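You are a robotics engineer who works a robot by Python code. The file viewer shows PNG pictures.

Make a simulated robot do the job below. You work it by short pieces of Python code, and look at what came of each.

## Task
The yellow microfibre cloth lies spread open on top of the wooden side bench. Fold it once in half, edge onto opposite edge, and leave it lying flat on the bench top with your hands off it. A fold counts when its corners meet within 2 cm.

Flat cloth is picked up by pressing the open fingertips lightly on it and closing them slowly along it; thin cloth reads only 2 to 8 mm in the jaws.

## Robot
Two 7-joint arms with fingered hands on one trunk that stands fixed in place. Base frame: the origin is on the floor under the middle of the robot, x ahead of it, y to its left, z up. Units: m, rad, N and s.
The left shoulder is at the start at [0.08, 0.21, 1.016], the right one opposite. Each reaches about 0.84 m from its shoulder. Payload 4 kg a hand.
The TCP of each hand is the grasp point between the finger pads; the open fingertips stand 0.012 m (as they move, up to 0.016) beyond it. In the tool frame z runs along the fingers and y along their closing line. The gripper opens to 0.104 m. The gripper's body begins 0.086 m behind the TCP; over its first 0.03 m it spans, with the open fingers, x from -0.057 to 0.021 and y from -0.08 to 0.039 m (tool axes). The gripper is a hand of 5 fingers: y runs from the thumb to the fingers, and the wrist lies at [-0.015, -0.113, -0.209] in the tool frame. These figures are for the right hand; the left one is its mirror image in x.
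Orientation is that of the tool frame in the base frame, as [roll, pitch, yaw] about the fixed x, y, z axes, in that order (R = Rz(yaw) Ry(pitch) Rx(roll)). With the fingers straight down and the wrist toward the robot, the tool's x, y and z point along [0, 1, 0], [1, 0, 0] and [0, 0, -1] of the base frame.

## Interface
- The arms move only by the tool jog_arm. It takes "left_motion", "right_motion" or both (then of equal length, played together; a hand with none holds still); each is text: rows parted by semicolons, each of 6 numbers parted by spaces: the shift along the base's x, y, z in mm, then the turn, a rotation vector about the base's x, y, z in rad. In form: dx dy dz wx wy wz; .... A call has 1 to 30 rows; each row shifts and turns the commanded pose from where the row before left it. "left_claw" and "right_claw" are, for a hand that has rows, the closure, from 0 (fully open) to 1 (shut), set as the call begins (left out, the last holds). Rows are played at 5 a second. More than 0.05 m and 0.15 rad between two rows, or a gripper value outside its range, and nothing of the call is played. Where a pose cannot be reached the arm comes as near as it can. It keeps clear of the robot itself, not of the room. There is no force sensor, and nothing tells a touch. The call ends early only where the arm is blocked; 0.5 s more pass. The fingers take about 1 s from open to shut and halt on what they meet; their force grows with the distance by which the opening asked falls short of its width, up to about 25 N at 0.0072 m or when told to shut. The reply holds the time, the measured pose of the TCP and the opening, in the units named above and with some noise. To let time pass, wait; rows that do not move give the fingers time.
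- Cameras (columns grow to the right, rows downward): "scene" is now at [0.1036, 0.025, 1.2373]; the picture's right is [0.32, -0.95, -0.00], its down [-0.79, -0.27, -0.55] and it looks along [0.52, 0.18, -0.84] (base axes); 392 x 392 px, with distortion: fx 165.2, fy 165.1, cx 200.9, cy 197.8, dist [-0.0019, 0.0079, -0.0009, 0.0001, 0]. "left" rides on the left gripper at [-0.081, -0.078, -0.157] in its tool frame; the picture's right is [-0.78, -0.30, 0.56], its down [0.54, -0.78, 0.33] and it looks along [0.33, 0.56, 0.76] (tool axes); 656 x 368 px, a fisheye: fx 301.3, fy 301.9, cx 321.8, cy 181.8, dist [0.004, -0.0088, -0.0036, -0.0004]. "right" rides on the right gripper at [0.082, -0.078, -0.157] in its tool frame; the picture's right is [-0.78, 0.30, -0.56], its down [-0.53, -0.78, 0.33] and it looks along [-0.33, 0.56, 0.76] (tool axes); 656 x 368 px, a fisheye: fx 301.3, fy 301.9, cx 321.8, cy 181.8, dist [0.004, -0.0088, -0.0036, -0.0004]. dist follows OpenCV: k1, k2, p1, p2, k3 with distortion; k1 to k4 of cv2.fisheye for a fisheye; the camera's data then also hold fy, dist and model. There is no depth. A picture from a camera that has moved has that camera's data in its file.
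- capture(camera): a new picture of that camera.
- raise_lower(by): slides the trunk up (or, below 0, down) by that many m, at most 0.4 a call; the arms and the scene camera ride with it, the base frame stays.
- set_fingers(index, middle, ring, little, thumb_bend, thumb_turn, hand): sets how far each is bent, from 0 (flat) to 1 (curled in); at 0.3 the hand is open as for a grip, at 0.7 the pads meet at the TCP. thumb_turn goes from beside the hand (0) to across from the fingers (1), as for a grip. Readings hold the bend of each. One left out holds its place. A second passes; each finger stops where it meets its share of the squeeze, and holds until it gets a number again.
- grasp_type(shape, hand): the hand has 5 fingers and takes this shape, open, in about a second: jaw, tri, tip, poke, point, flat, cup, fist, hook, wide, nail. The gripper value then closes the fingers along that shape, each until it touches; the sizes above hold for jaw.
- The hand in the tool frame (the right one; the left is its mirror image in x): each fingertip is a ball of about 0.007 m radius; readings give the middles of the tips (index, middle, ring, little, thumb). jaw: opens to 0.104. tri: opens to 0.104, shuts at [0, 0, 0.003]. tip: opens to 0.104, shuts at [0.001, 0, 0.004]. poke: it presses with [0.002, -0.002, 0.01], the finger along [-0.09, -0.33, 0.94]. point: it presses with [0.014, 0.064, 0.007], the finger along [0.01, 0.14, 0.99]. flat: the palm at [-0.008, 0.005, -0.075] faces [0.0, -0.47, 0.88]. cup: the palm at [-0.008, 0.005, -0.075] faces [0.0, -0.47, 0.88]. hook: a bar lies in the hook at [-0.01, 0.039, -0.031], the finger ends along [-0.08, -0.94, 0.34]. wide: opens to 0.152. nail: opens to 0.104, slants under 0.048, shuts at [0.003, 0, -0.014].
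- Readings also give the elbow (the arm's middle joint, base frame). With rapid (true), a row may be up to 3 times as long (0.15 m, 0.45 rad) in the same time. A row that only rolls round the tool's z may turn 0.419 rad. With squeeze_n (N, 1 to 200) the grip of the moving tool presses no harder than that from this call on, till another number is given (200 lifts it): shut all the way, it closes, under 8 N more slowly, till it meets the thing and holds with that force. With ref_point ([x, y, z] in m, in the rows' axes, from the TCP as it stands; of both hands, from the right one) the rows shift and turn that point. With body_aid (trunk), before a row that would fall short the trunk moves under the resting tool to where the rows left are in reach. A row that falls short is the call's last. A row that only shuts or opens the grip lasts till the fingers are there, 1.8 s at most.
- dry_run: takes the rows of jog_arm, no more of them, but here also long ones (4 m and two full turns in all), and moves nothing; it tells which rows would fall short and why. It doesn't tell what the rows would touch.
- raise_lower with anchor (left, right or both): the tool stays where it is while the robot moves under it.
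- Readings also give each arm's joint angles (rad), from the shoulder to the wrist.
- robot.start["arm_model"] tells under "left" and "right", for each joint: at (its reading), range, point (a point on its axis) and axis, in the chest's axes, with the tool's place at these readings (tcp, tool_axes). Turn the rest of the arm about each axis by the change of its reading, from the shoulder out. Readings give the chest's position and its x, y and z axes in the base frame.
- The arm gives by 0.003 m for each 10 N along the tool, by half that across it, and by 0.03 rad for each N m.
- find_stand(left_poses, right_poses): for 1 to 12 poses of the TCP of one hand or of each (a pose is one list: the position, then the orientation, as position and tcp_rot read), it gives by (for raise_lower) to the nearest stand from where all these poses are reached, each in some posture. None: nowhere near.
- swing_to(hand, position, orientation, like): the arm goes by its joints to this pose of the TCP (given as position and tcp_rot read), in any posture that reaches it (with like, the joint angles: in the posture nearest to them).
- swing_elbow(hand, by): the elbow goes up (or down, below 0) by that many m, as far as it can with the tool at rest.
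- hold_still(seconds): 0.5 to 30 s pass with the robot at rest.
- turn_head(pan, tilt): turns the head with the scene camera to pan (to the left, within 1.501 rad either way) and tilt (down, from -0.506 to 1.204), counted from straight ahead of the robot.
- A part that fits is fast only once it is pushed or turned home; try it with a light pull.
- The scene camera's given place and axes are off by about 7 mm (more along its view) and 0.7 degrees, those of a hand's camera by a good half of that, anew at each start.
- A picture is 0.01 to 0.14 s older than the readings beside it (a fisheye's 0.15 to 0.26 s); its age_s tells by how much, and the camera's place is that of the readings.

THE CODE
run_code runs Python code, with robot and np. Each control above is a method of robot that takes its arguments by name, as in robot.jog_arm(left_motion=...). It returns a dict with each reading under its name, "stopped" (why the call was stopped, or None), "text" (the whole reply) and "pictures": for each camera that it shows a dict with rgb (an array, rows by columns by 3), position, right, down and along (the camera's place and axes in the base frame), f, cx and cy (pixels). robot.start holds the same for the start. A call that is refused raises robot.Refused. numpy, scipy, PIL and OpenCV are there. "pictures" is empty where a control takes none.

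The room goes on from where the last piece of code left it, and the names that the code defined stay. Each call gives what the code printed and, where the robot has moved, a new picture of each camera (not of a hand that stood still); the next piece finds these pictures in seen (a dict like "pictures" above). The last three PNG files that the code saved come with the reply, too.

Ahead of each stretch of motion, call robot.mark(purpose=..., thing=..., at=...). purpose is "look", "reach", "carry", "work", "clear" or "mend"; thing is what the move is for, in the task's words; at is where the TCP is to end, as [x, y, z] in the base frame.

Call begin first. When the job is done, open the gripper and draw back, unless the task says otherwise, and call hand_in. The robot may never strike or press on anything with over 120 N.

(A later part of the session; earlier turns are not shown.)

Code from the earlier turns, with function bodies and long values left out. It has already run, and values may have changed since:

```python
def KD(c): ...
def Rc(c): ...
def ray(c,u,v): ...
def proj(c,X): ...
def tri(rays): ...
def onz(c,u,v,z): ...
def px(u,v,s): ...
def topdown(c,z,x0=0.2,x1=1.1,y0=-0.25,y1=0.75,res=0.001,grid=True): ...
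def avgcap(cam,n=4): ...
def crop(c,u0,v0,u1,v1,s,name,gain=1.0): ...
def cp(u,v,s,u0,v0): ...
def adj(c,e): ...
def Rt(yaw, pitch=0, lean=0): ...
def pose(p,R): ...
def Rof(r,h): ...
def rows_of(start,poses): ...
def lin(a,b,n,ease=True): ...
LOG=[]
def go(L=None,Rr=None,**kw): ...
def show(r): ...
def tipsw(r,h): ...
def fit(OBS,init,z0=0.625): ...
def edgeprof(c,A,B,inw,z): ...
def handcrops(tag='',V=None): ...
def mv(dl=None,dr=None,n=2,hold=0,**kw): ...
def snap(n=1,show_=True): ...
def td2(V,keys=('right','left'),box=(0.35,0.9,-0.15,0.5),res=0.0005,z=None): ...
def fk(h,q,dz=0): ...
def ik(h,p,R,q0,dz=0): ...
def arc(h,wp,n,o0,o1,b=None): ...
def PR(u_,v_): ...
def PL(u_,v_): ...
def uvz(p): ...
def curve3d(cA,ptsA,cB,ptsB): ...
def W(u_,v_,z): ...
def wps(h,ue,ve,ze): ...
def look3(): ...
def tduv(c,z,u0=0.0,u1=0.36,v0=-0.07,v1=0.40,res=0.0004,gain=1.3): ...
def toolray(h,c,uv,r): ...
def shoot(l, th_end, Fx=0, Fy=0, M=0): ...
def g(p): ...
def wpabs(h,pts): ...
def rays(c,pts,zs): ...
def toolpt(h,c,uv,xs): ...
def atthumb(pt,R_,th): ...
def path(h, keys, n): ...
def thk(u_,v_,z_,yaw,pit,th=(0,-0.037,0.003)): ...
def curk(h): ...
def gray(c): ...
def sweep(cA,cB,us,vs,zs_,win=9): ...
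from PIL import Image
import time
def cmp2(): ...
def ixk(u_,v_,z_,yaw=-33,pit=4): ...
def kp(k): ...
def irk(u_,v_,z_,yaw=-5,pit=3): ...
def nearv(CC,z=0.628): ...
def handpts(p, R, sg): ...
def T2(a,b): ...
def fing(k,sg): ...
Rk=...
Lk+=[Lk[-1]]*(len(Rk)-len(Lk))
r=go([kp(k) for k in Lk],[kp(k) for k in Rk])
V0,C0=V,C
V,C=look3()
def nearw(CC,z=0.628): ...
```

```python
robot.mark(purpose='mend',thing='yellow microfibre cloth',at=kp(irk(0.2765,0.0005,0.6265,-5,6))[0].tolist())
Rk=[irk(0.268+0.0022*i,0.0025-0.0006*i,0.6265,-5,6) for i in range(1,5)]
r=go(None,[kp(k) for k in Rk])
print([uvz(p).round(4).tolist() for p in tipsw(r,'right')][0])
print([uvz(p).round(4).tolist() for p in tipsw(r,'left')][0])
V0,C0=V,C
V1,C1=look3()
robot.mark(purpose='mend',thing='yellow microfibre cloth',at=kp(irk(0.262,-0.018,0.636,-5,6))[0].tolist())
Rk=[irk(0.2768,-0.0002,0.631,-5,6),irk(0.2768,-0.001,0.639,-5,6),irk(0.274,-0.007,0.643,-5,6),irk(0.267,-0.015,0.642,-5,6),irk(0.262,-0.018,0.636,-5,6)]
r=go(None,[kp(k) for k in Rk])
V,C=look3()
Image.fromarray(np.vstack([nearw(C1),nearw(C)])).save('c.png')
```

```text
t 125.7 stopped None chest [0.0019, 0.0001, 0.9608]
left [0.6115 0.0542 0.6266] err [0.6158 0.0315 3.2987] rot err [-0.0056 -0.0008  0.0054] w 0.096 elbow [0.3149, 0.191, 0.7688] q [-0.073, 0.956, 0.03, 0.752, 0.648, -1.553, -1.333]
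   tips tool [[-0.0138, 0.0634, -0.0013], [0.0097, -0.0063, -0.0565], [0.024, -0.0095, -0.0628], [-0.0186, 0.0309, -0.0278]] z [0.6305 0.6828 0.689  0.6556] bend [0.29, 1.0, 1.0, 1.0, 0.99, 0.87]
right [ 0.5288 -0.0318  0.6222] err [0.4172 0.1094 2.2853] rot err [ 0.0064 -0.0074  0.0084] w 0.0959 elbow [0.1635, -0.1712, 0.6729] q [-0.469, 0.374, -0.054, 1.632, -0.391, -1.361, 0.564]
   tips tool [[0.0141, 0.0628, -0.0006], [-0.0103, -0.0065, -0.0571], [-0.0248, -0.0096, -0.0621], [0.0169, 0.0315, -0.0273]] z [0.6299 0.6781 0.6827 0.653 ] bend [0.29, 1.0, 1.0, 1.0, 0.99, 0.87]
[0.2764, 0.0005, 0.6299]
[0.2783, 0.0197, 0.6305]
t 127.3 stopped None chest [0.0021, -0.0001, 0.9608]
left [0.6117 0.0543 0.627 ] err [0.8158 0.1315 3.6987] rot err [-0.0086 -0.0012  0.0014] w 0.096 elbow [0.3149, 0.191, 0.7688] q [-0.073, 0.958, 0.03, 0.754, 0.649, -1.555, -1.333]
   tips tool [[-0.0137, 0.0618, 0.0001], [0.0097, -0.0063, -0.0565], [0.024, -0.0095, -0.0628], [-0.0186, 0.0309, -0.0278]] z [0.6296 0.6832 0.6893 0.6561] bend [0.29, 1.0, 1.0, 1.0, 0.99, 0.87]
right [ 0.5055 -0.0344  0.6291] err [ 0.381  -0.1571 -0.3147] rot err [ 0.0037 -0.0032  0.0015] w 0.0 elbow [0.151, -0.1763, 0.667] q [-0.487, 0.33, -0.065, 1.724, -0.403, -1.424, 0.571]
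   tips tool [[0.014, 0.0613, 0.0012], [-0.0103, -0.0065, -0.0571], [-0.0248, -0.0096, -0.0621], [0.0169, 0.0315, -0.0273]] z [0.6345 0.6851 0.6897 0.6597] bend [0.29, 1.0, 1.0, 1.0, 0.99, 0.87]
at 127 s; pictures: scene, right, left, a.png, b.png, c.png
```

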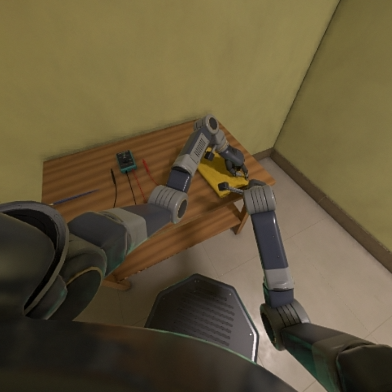

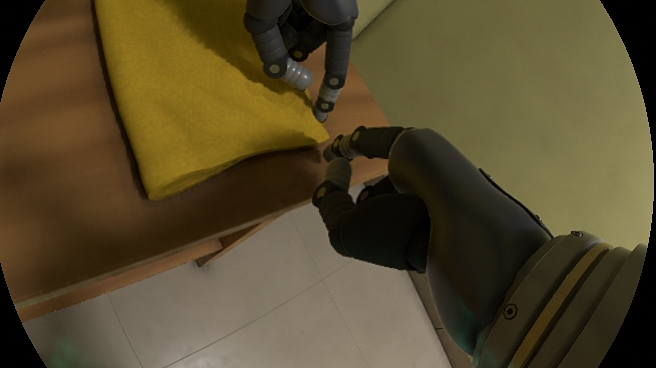

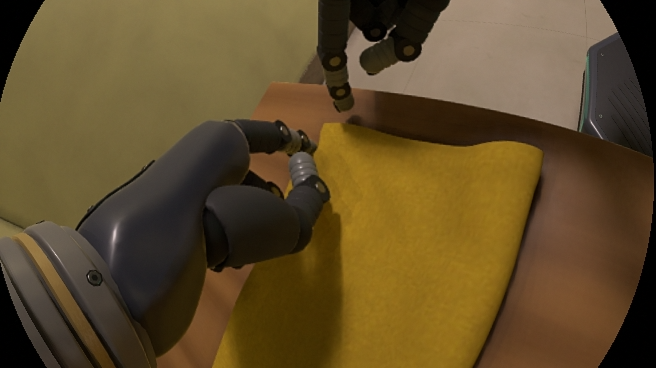

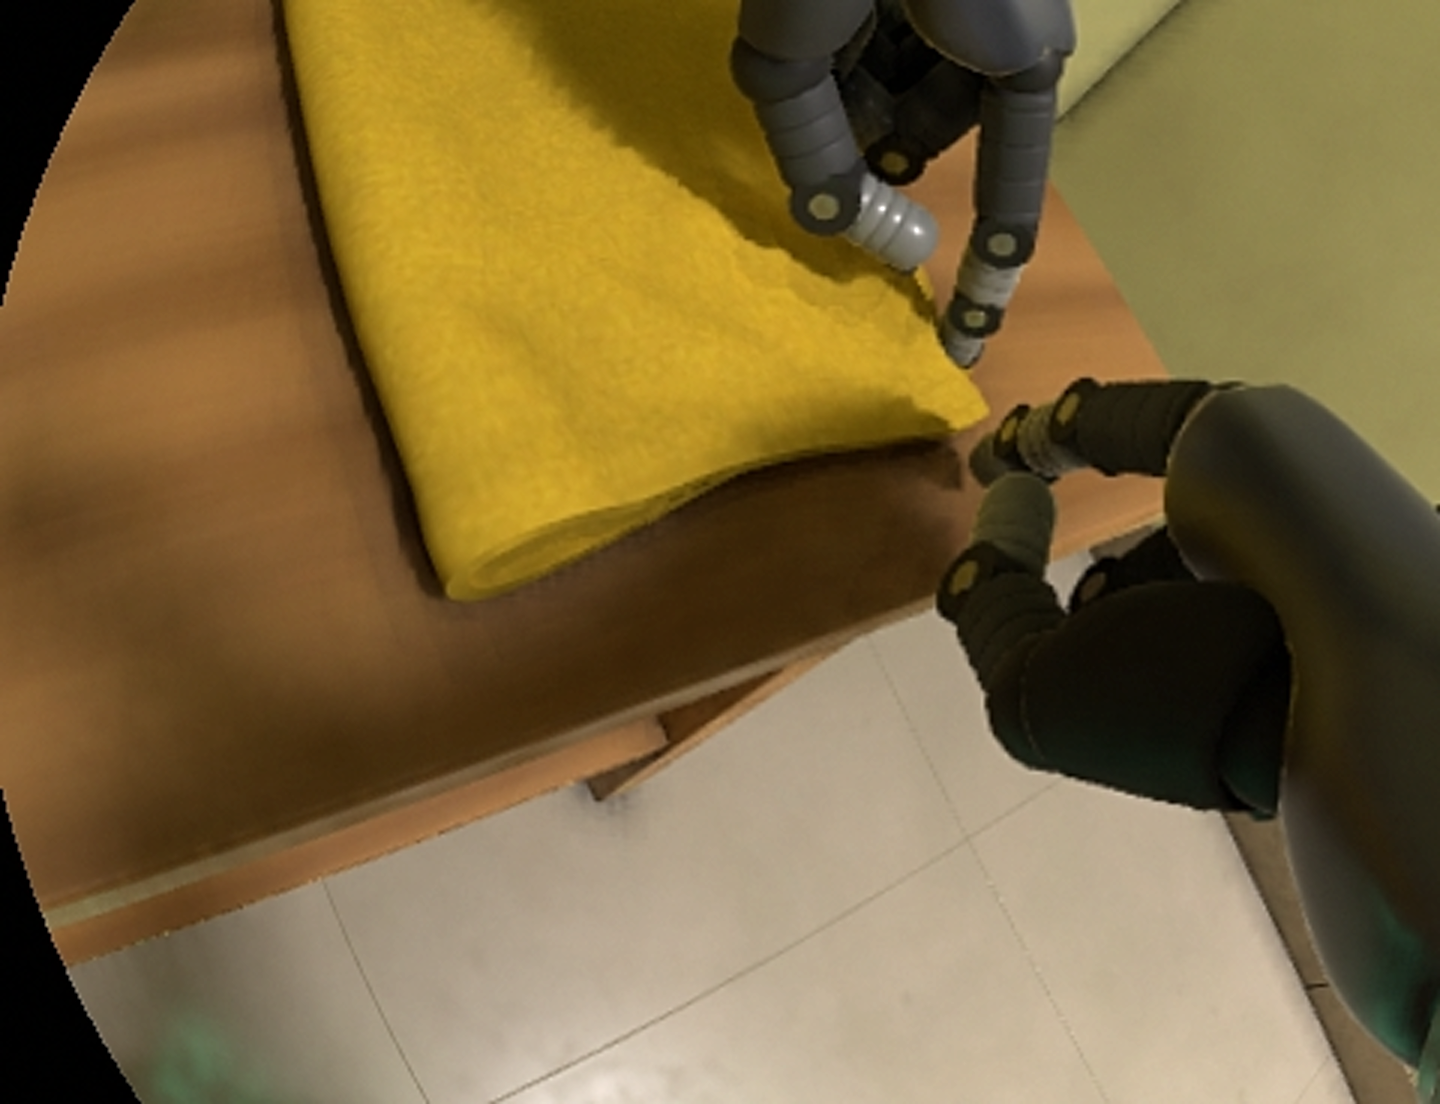

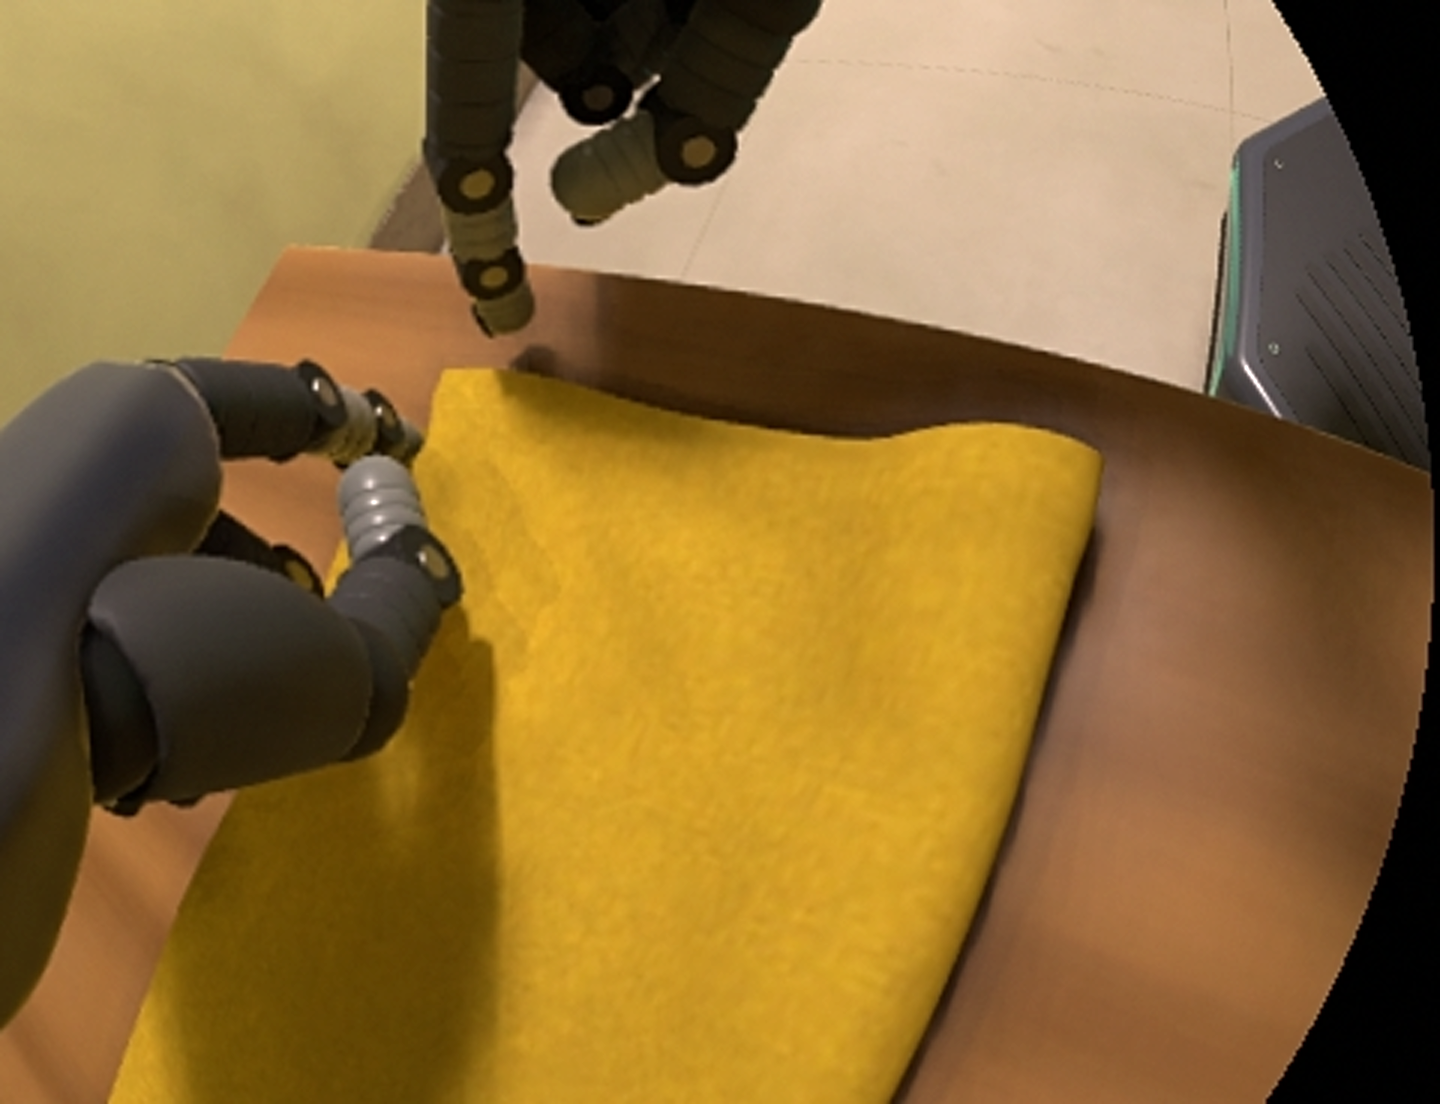

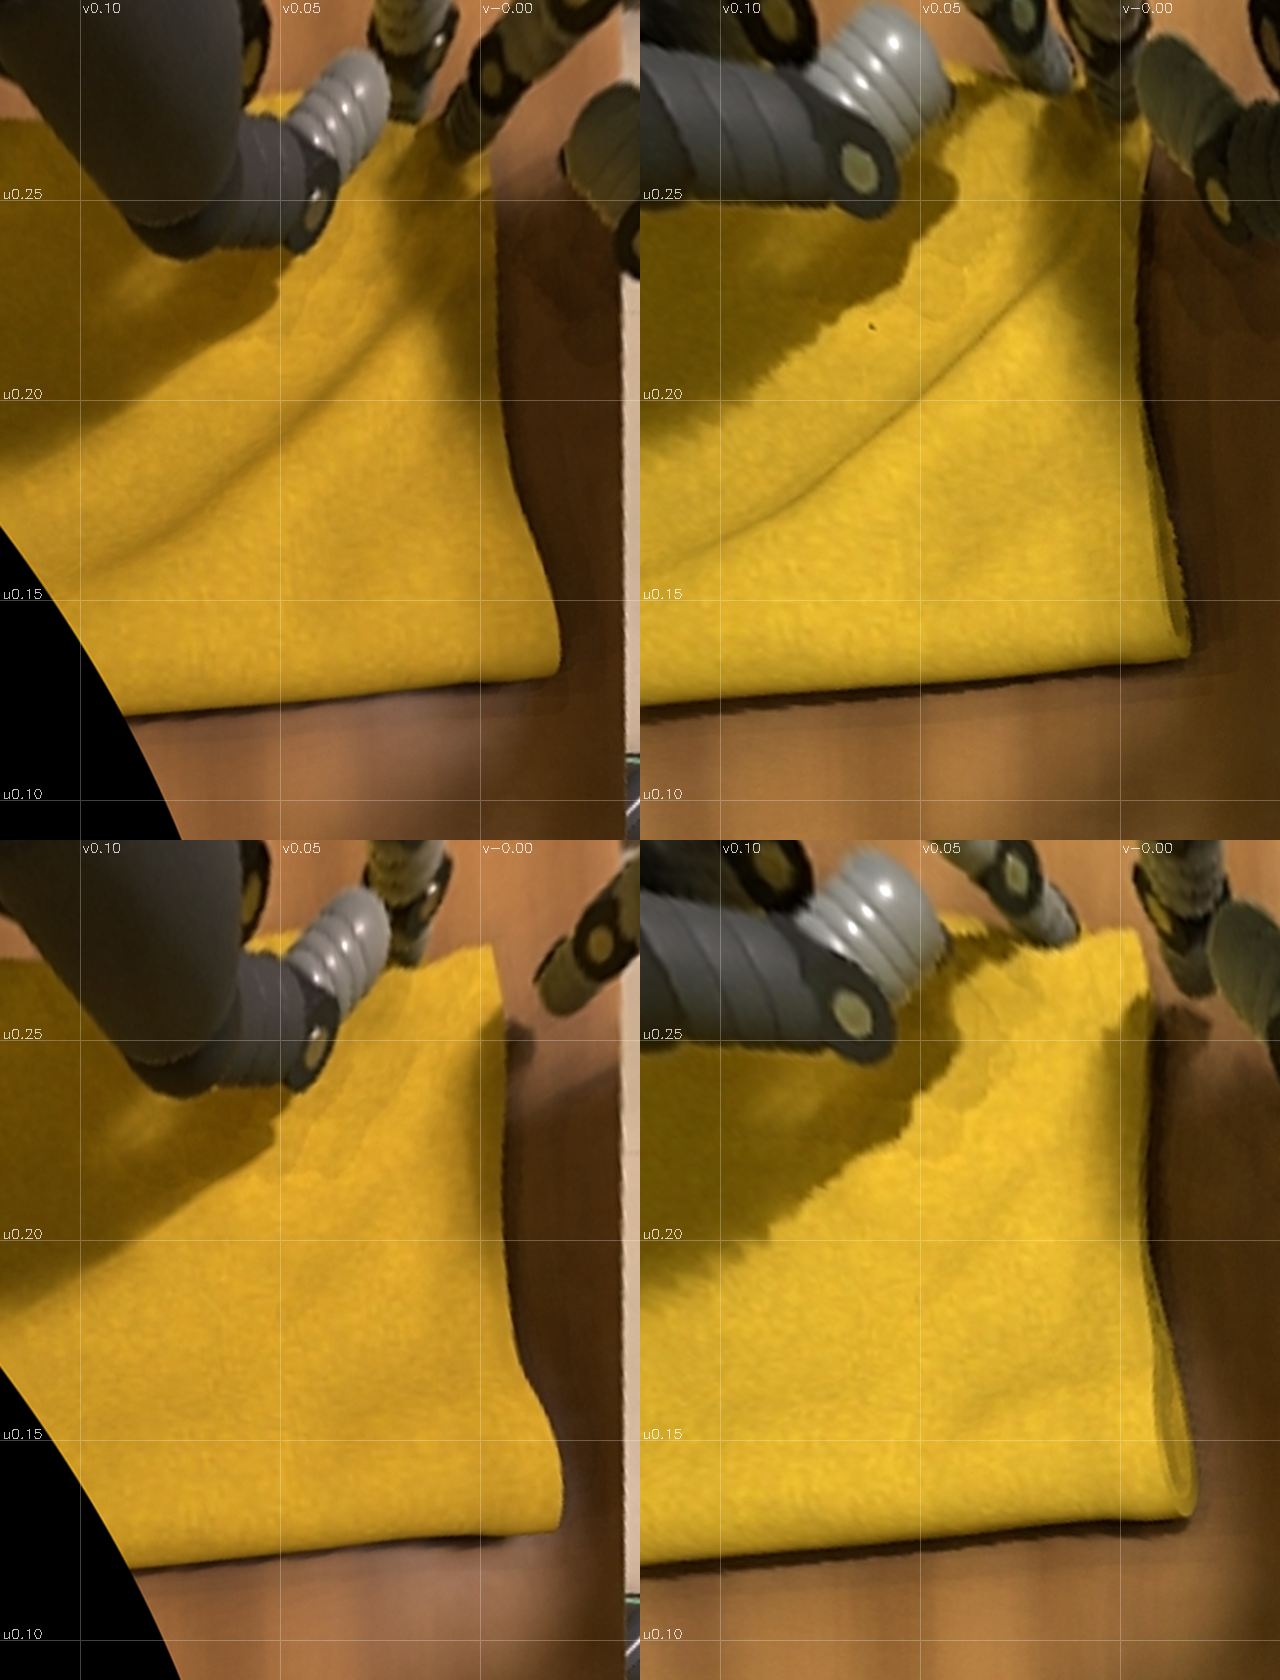

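```python
robot.mark(purpose='mend',thing='yellow microfibre cloth',at=kp(irk(0.263,0.001,0.630,-5,6))[0].tolist())
Rk=[irk(0.263,-0.0165,0.632,-5,6),irk(0.263,-0.014,0.6302,-5,6)]+[irk(0.263,-0.014+0.003*i,0.630,-5,6) for i in range(1,6)]
r=go(None,[kp(k) for k in Rk])
print([uvz(p).round(4).tolist() for p in tipsw(r,'right')][0])
print([uvz(p).round(4).tolist() for p in tipsw(r,'left')][0])
V0,C0=V,C
V,C=look3()
Image.fromarray(np.vstack([nearw(C0),nearw(C)])).save('c.png')
```

```text
t 129.0 stopped None chest [0.0021, 0.0, 0.9608]
left [0.6116 0.0543 0.6269] err [0.7158 0.1315 3.5987] rot err [-0.0065 -0.0019  0.0024] w 0.096 elbow [0.3149, 0.191, 0.7688] q [-0.073, 0.956, 0.03, 0.754, 0.648, -1.555, -1.333]
   tips tool [[-0.0137, 0.0626, 0.0], [0.0097, -0.0063, -0.0565], [0.024, -0.0095, -0.0628], [-0.0186, 0.0309, -0.0278]] z [0.6295 0.6831 0.6893 0.6559] bend [0.29, 1.0, 1.0, 1.0, 0.99, 0.87]
right [ 0.5198 -0.0217  0.6235] err [ 0.5389 -0.1851  0.0853] rot err [ 0.0028 -0.0021  0.0015] w 0.0 elbow [0.1617, -0.1683, 0.6711] q [-0.494, 0.377, -0.066, 1.642, -0.408, -1.395, 0.592]
   tips tool [[0.014, 0.0613, 0.0012], [-0.0103, -0.0065, -0.0571], [-0.0248, -0.0096, -0.0621], [0.0169, 0.0315, -0.0273]] z [0.6289 0.6796 0.6842 0.654 ] bend [0.29, 1.0, 1.0, 1.0, 0.99, 0.87]
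[0.2624, 0.0001, 0.6289]
[0.2776, 0.0203, 0.6295]
at 129 s; pictures: scene, right, a.png, b.png, c.png
```

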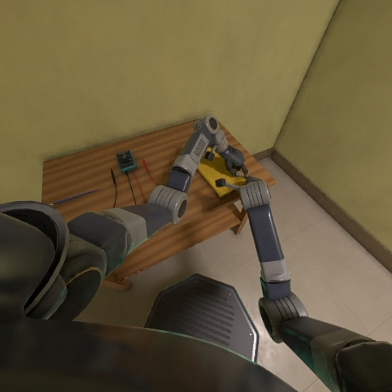

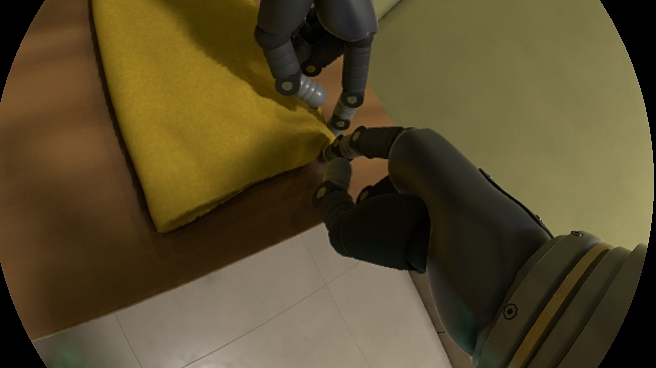

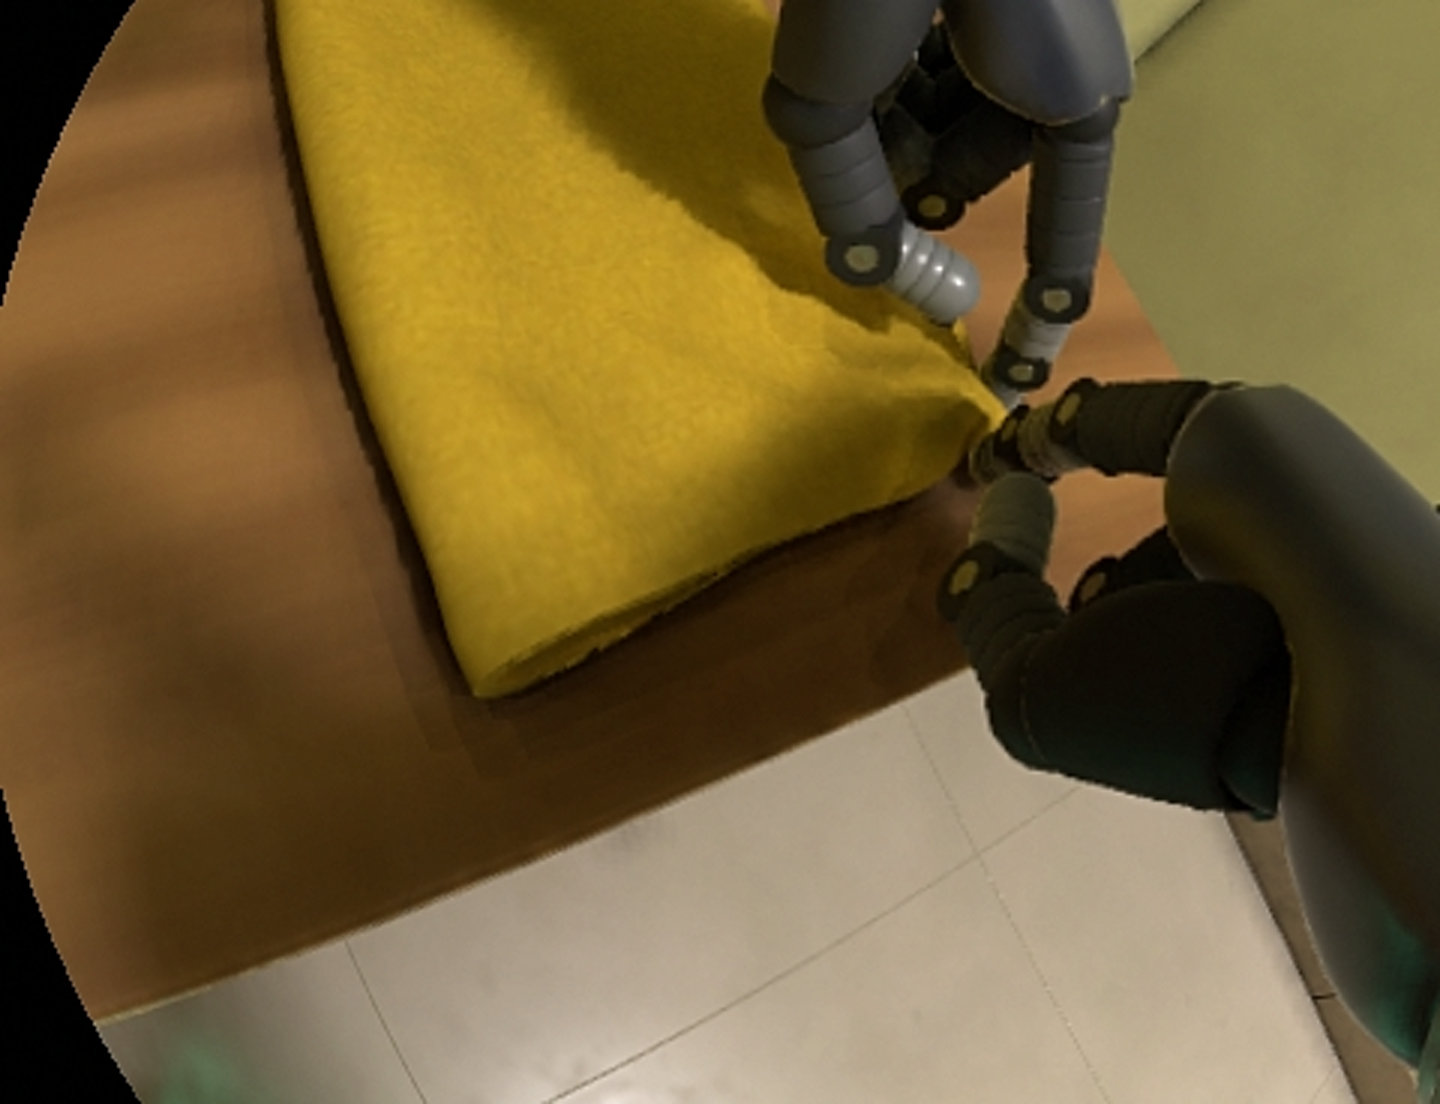

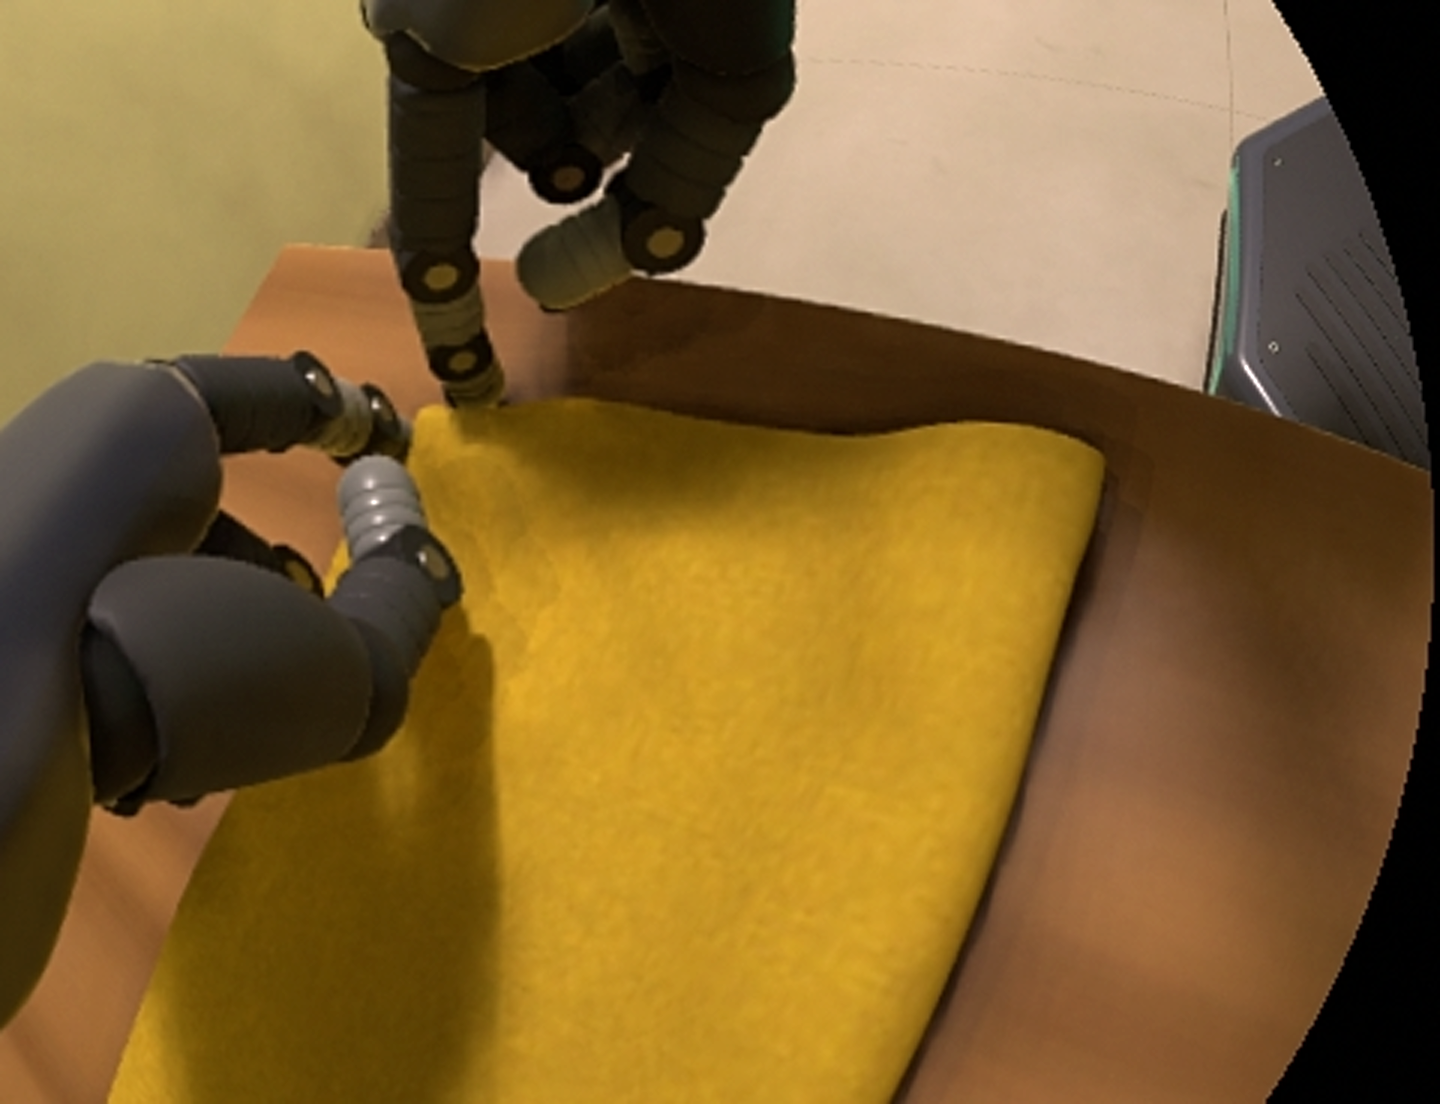

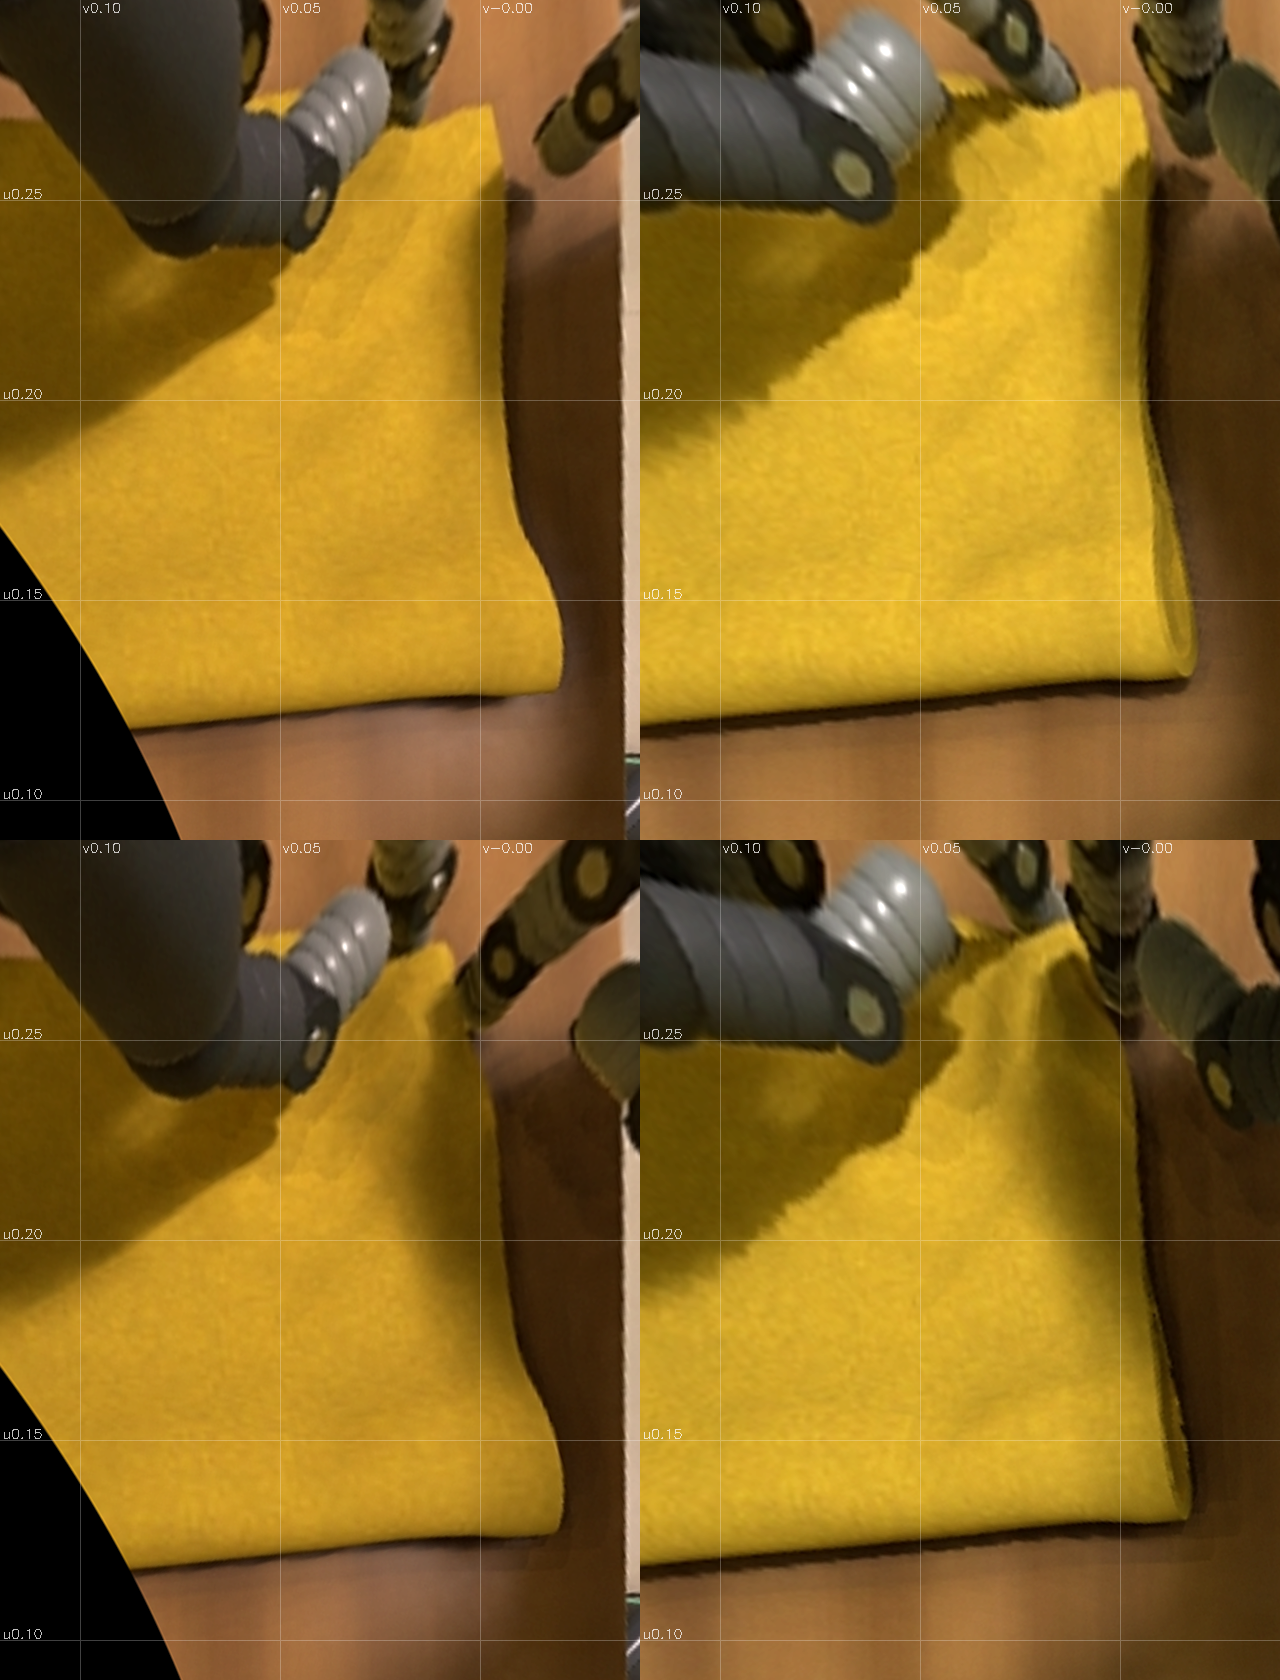

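```python
robot.mark(purpose='mend',thing='yellow microfibre cloth',at=kp(irk(0.250,-0.018,0.638,-5,6))[0].tolist())
Rk=[irk(0.262,0.0035,0.630,-5,6),irk(0.260,0.005,0.630,-5,6),irk(0.258,0.005,0.630,-5,6),irk(0.257,0.005,0.630,-5,6),irk(0.256,0.004,0.630,-5,6),irk(0.255,-0.002,0.630,-5,6),irk(0.253,-0.011,0.632,-5,6),irk(0.250,-0.018,0.637,-5,6)]
k=ixk(0.2772,0.019,0.6255,-82,2)
Lk=[k,k,ixk(0.2775,0.019,0.630,-82,2),ixk(0.282,0.020,0.634,-82,2),ixk(0.290,0.022,0.639,-82,2),ixk(0.295,0.027,0.646,-82,2),ixk(0.297,0.034,0.651,-82,2),ixk(0.297,0.040,0.653,-82,2)]
r=go([kp(k) for k in Lk],[kp(k) for k in Rk])
V0,C0=V,C
time.sleep(1.0)
V,C=look3()
Image.fromarray(np.vstack([nearw(C0),nearw(C)])).save('c.png')
```

```text
t 131.1 stopped None chest [0.0024, 0.0, 0.9608]
left [0.6412 0.0553 0.6541] err [1.4658 0.2829 3.2987] rot err [-0.0027 -0.0004  0.0024] w 0.0 elbow [0.3404, 0.1913, 0.8094] q [-0.068, 1.117, 0.026, 0.555, 0.646, -1.525, -1.358]
   tips tool [[-0.0143, 0.0622, 0.0], [0.0097, -0.0063, -0.0565], [0.024, -0.0095, -0.0628], [-0.0186, 0.0309, -0.0278]] z [0.6564 0.7103 0.7165 0.683 ] bend [0.29, 1.0, 1.0, 1.0, 0.99, 0.87]
right [ 0.4966 -0.0267  0.6298] err [-0.0337 -0.9424 -0.6147] rot err [ 0.0037 -0.0032  0.0015] w 0.0 elbow [0.1457, -0.1755, 0.67] q [-0.508, 0.321, -0.077, 1.74, -0.421, -1.442, 0.597]
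   tips tool [[0.014, 0.0613, 0.0012], [-0.0103, -0.0065, -0.0571], [-0.0248, -0.0096, -0.0621], [0.0169, 0.0315, -0.0273]] z [0.6352 0.6858 0.6904 0.6604] bend [0.29, 1.0, 1.0, 1.0, 0.99, 0.87]
at 131 s; pictures: scene, right, left, a.png, b.png, c.png
```

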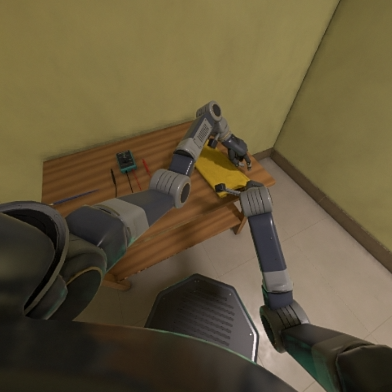

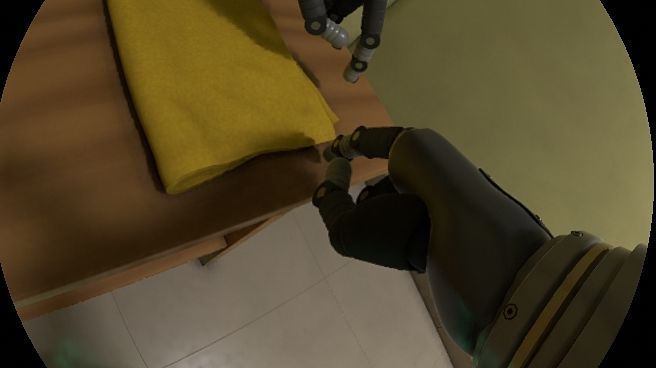

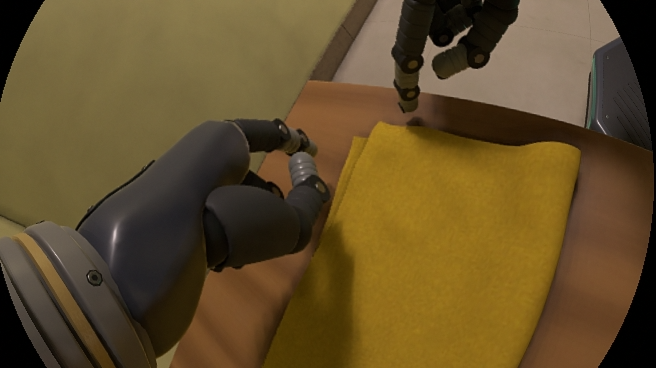

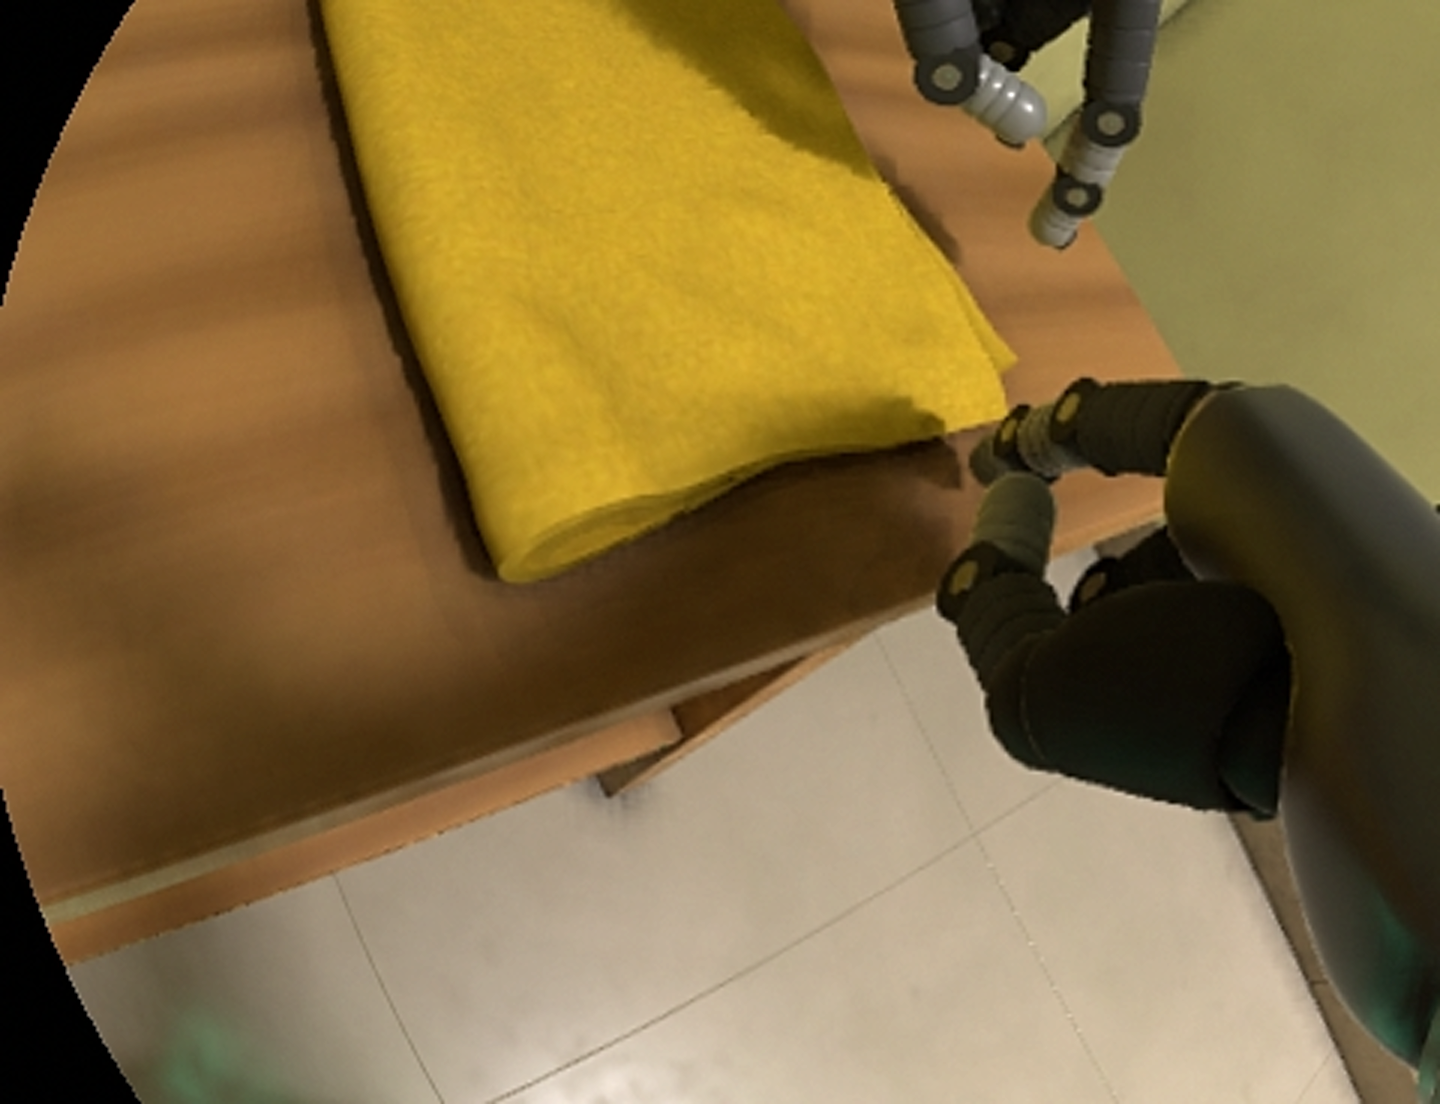

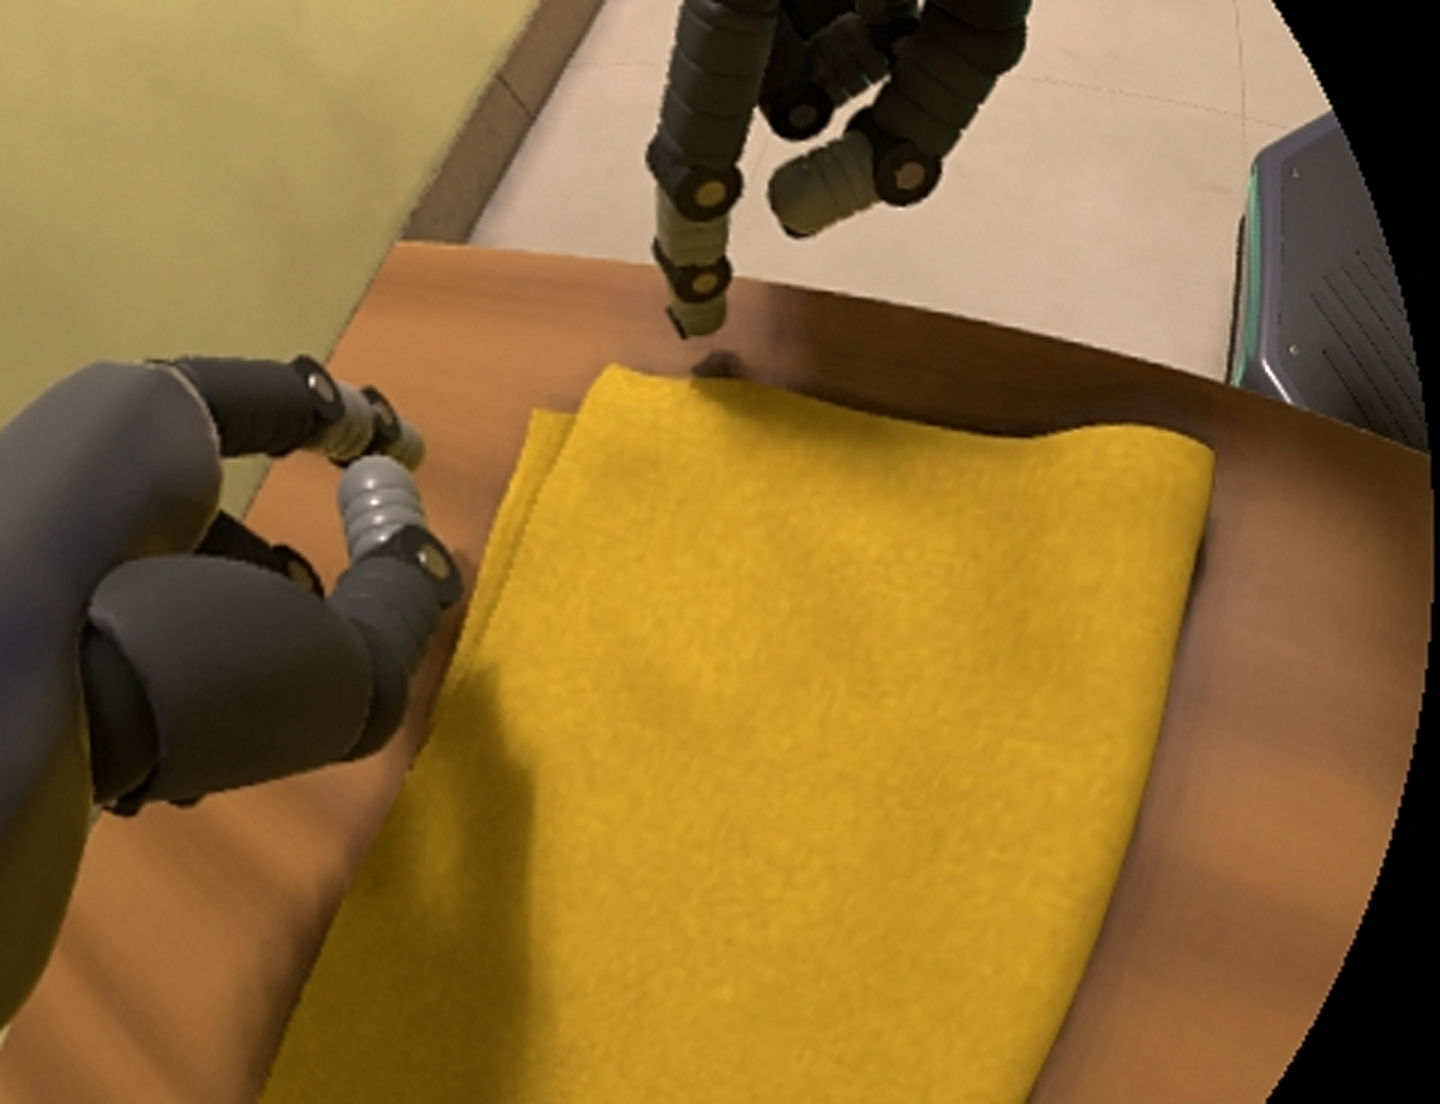

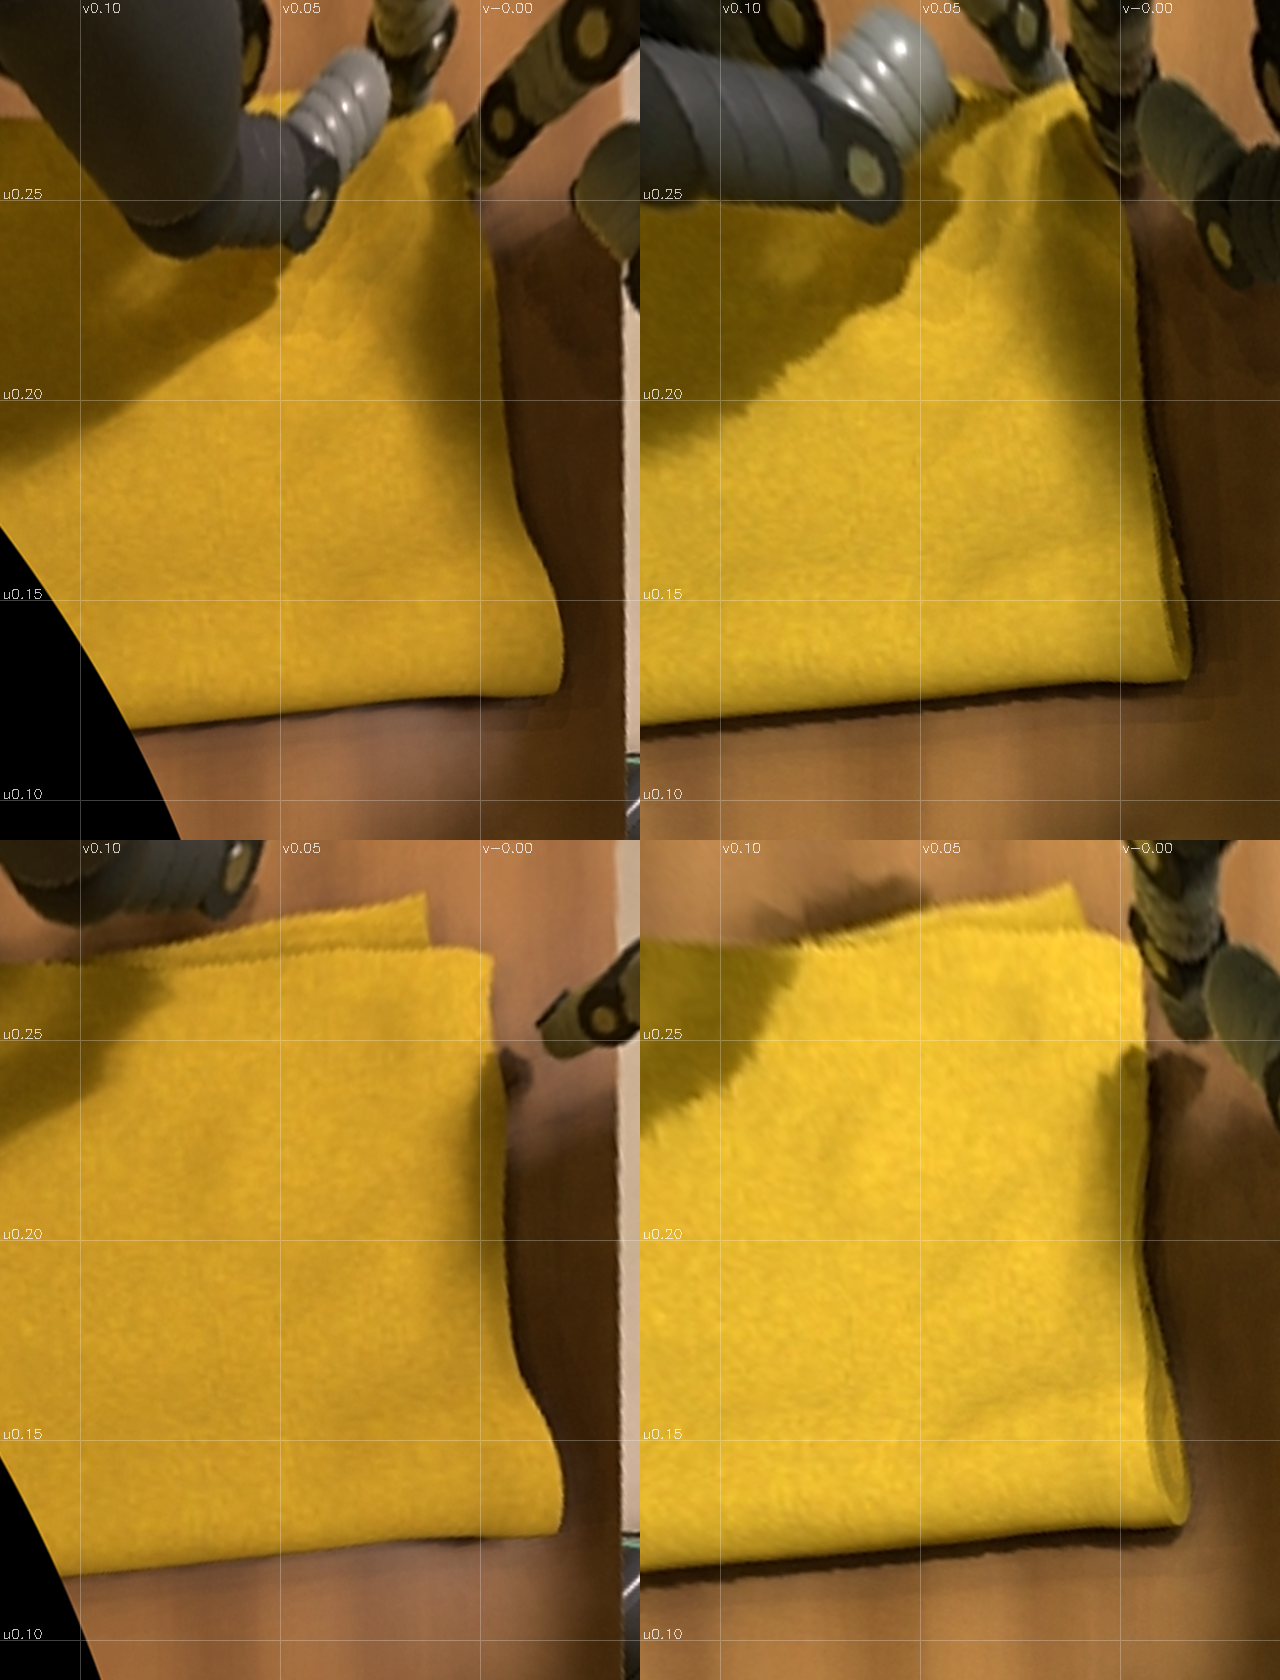

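```python
print('top corner',T2((1006,415),(613,364)))
print('bottom corner',T2((1018,359),(533,409)))
crop(V['right'],150,120,345,210,7,'a.png',1.9); crop(V['left'],370,105,595,175,6,'b.png',1.6)
```

```text
top corner (array([ 0.2717, -0.0041,  0.6272]), [0.001, 0.001])
bottom corner (array([0.2892, 0.0131, 0.6268]), [0.0012, 0.0012])
at 131 s; pictures: a.png, b.png
```

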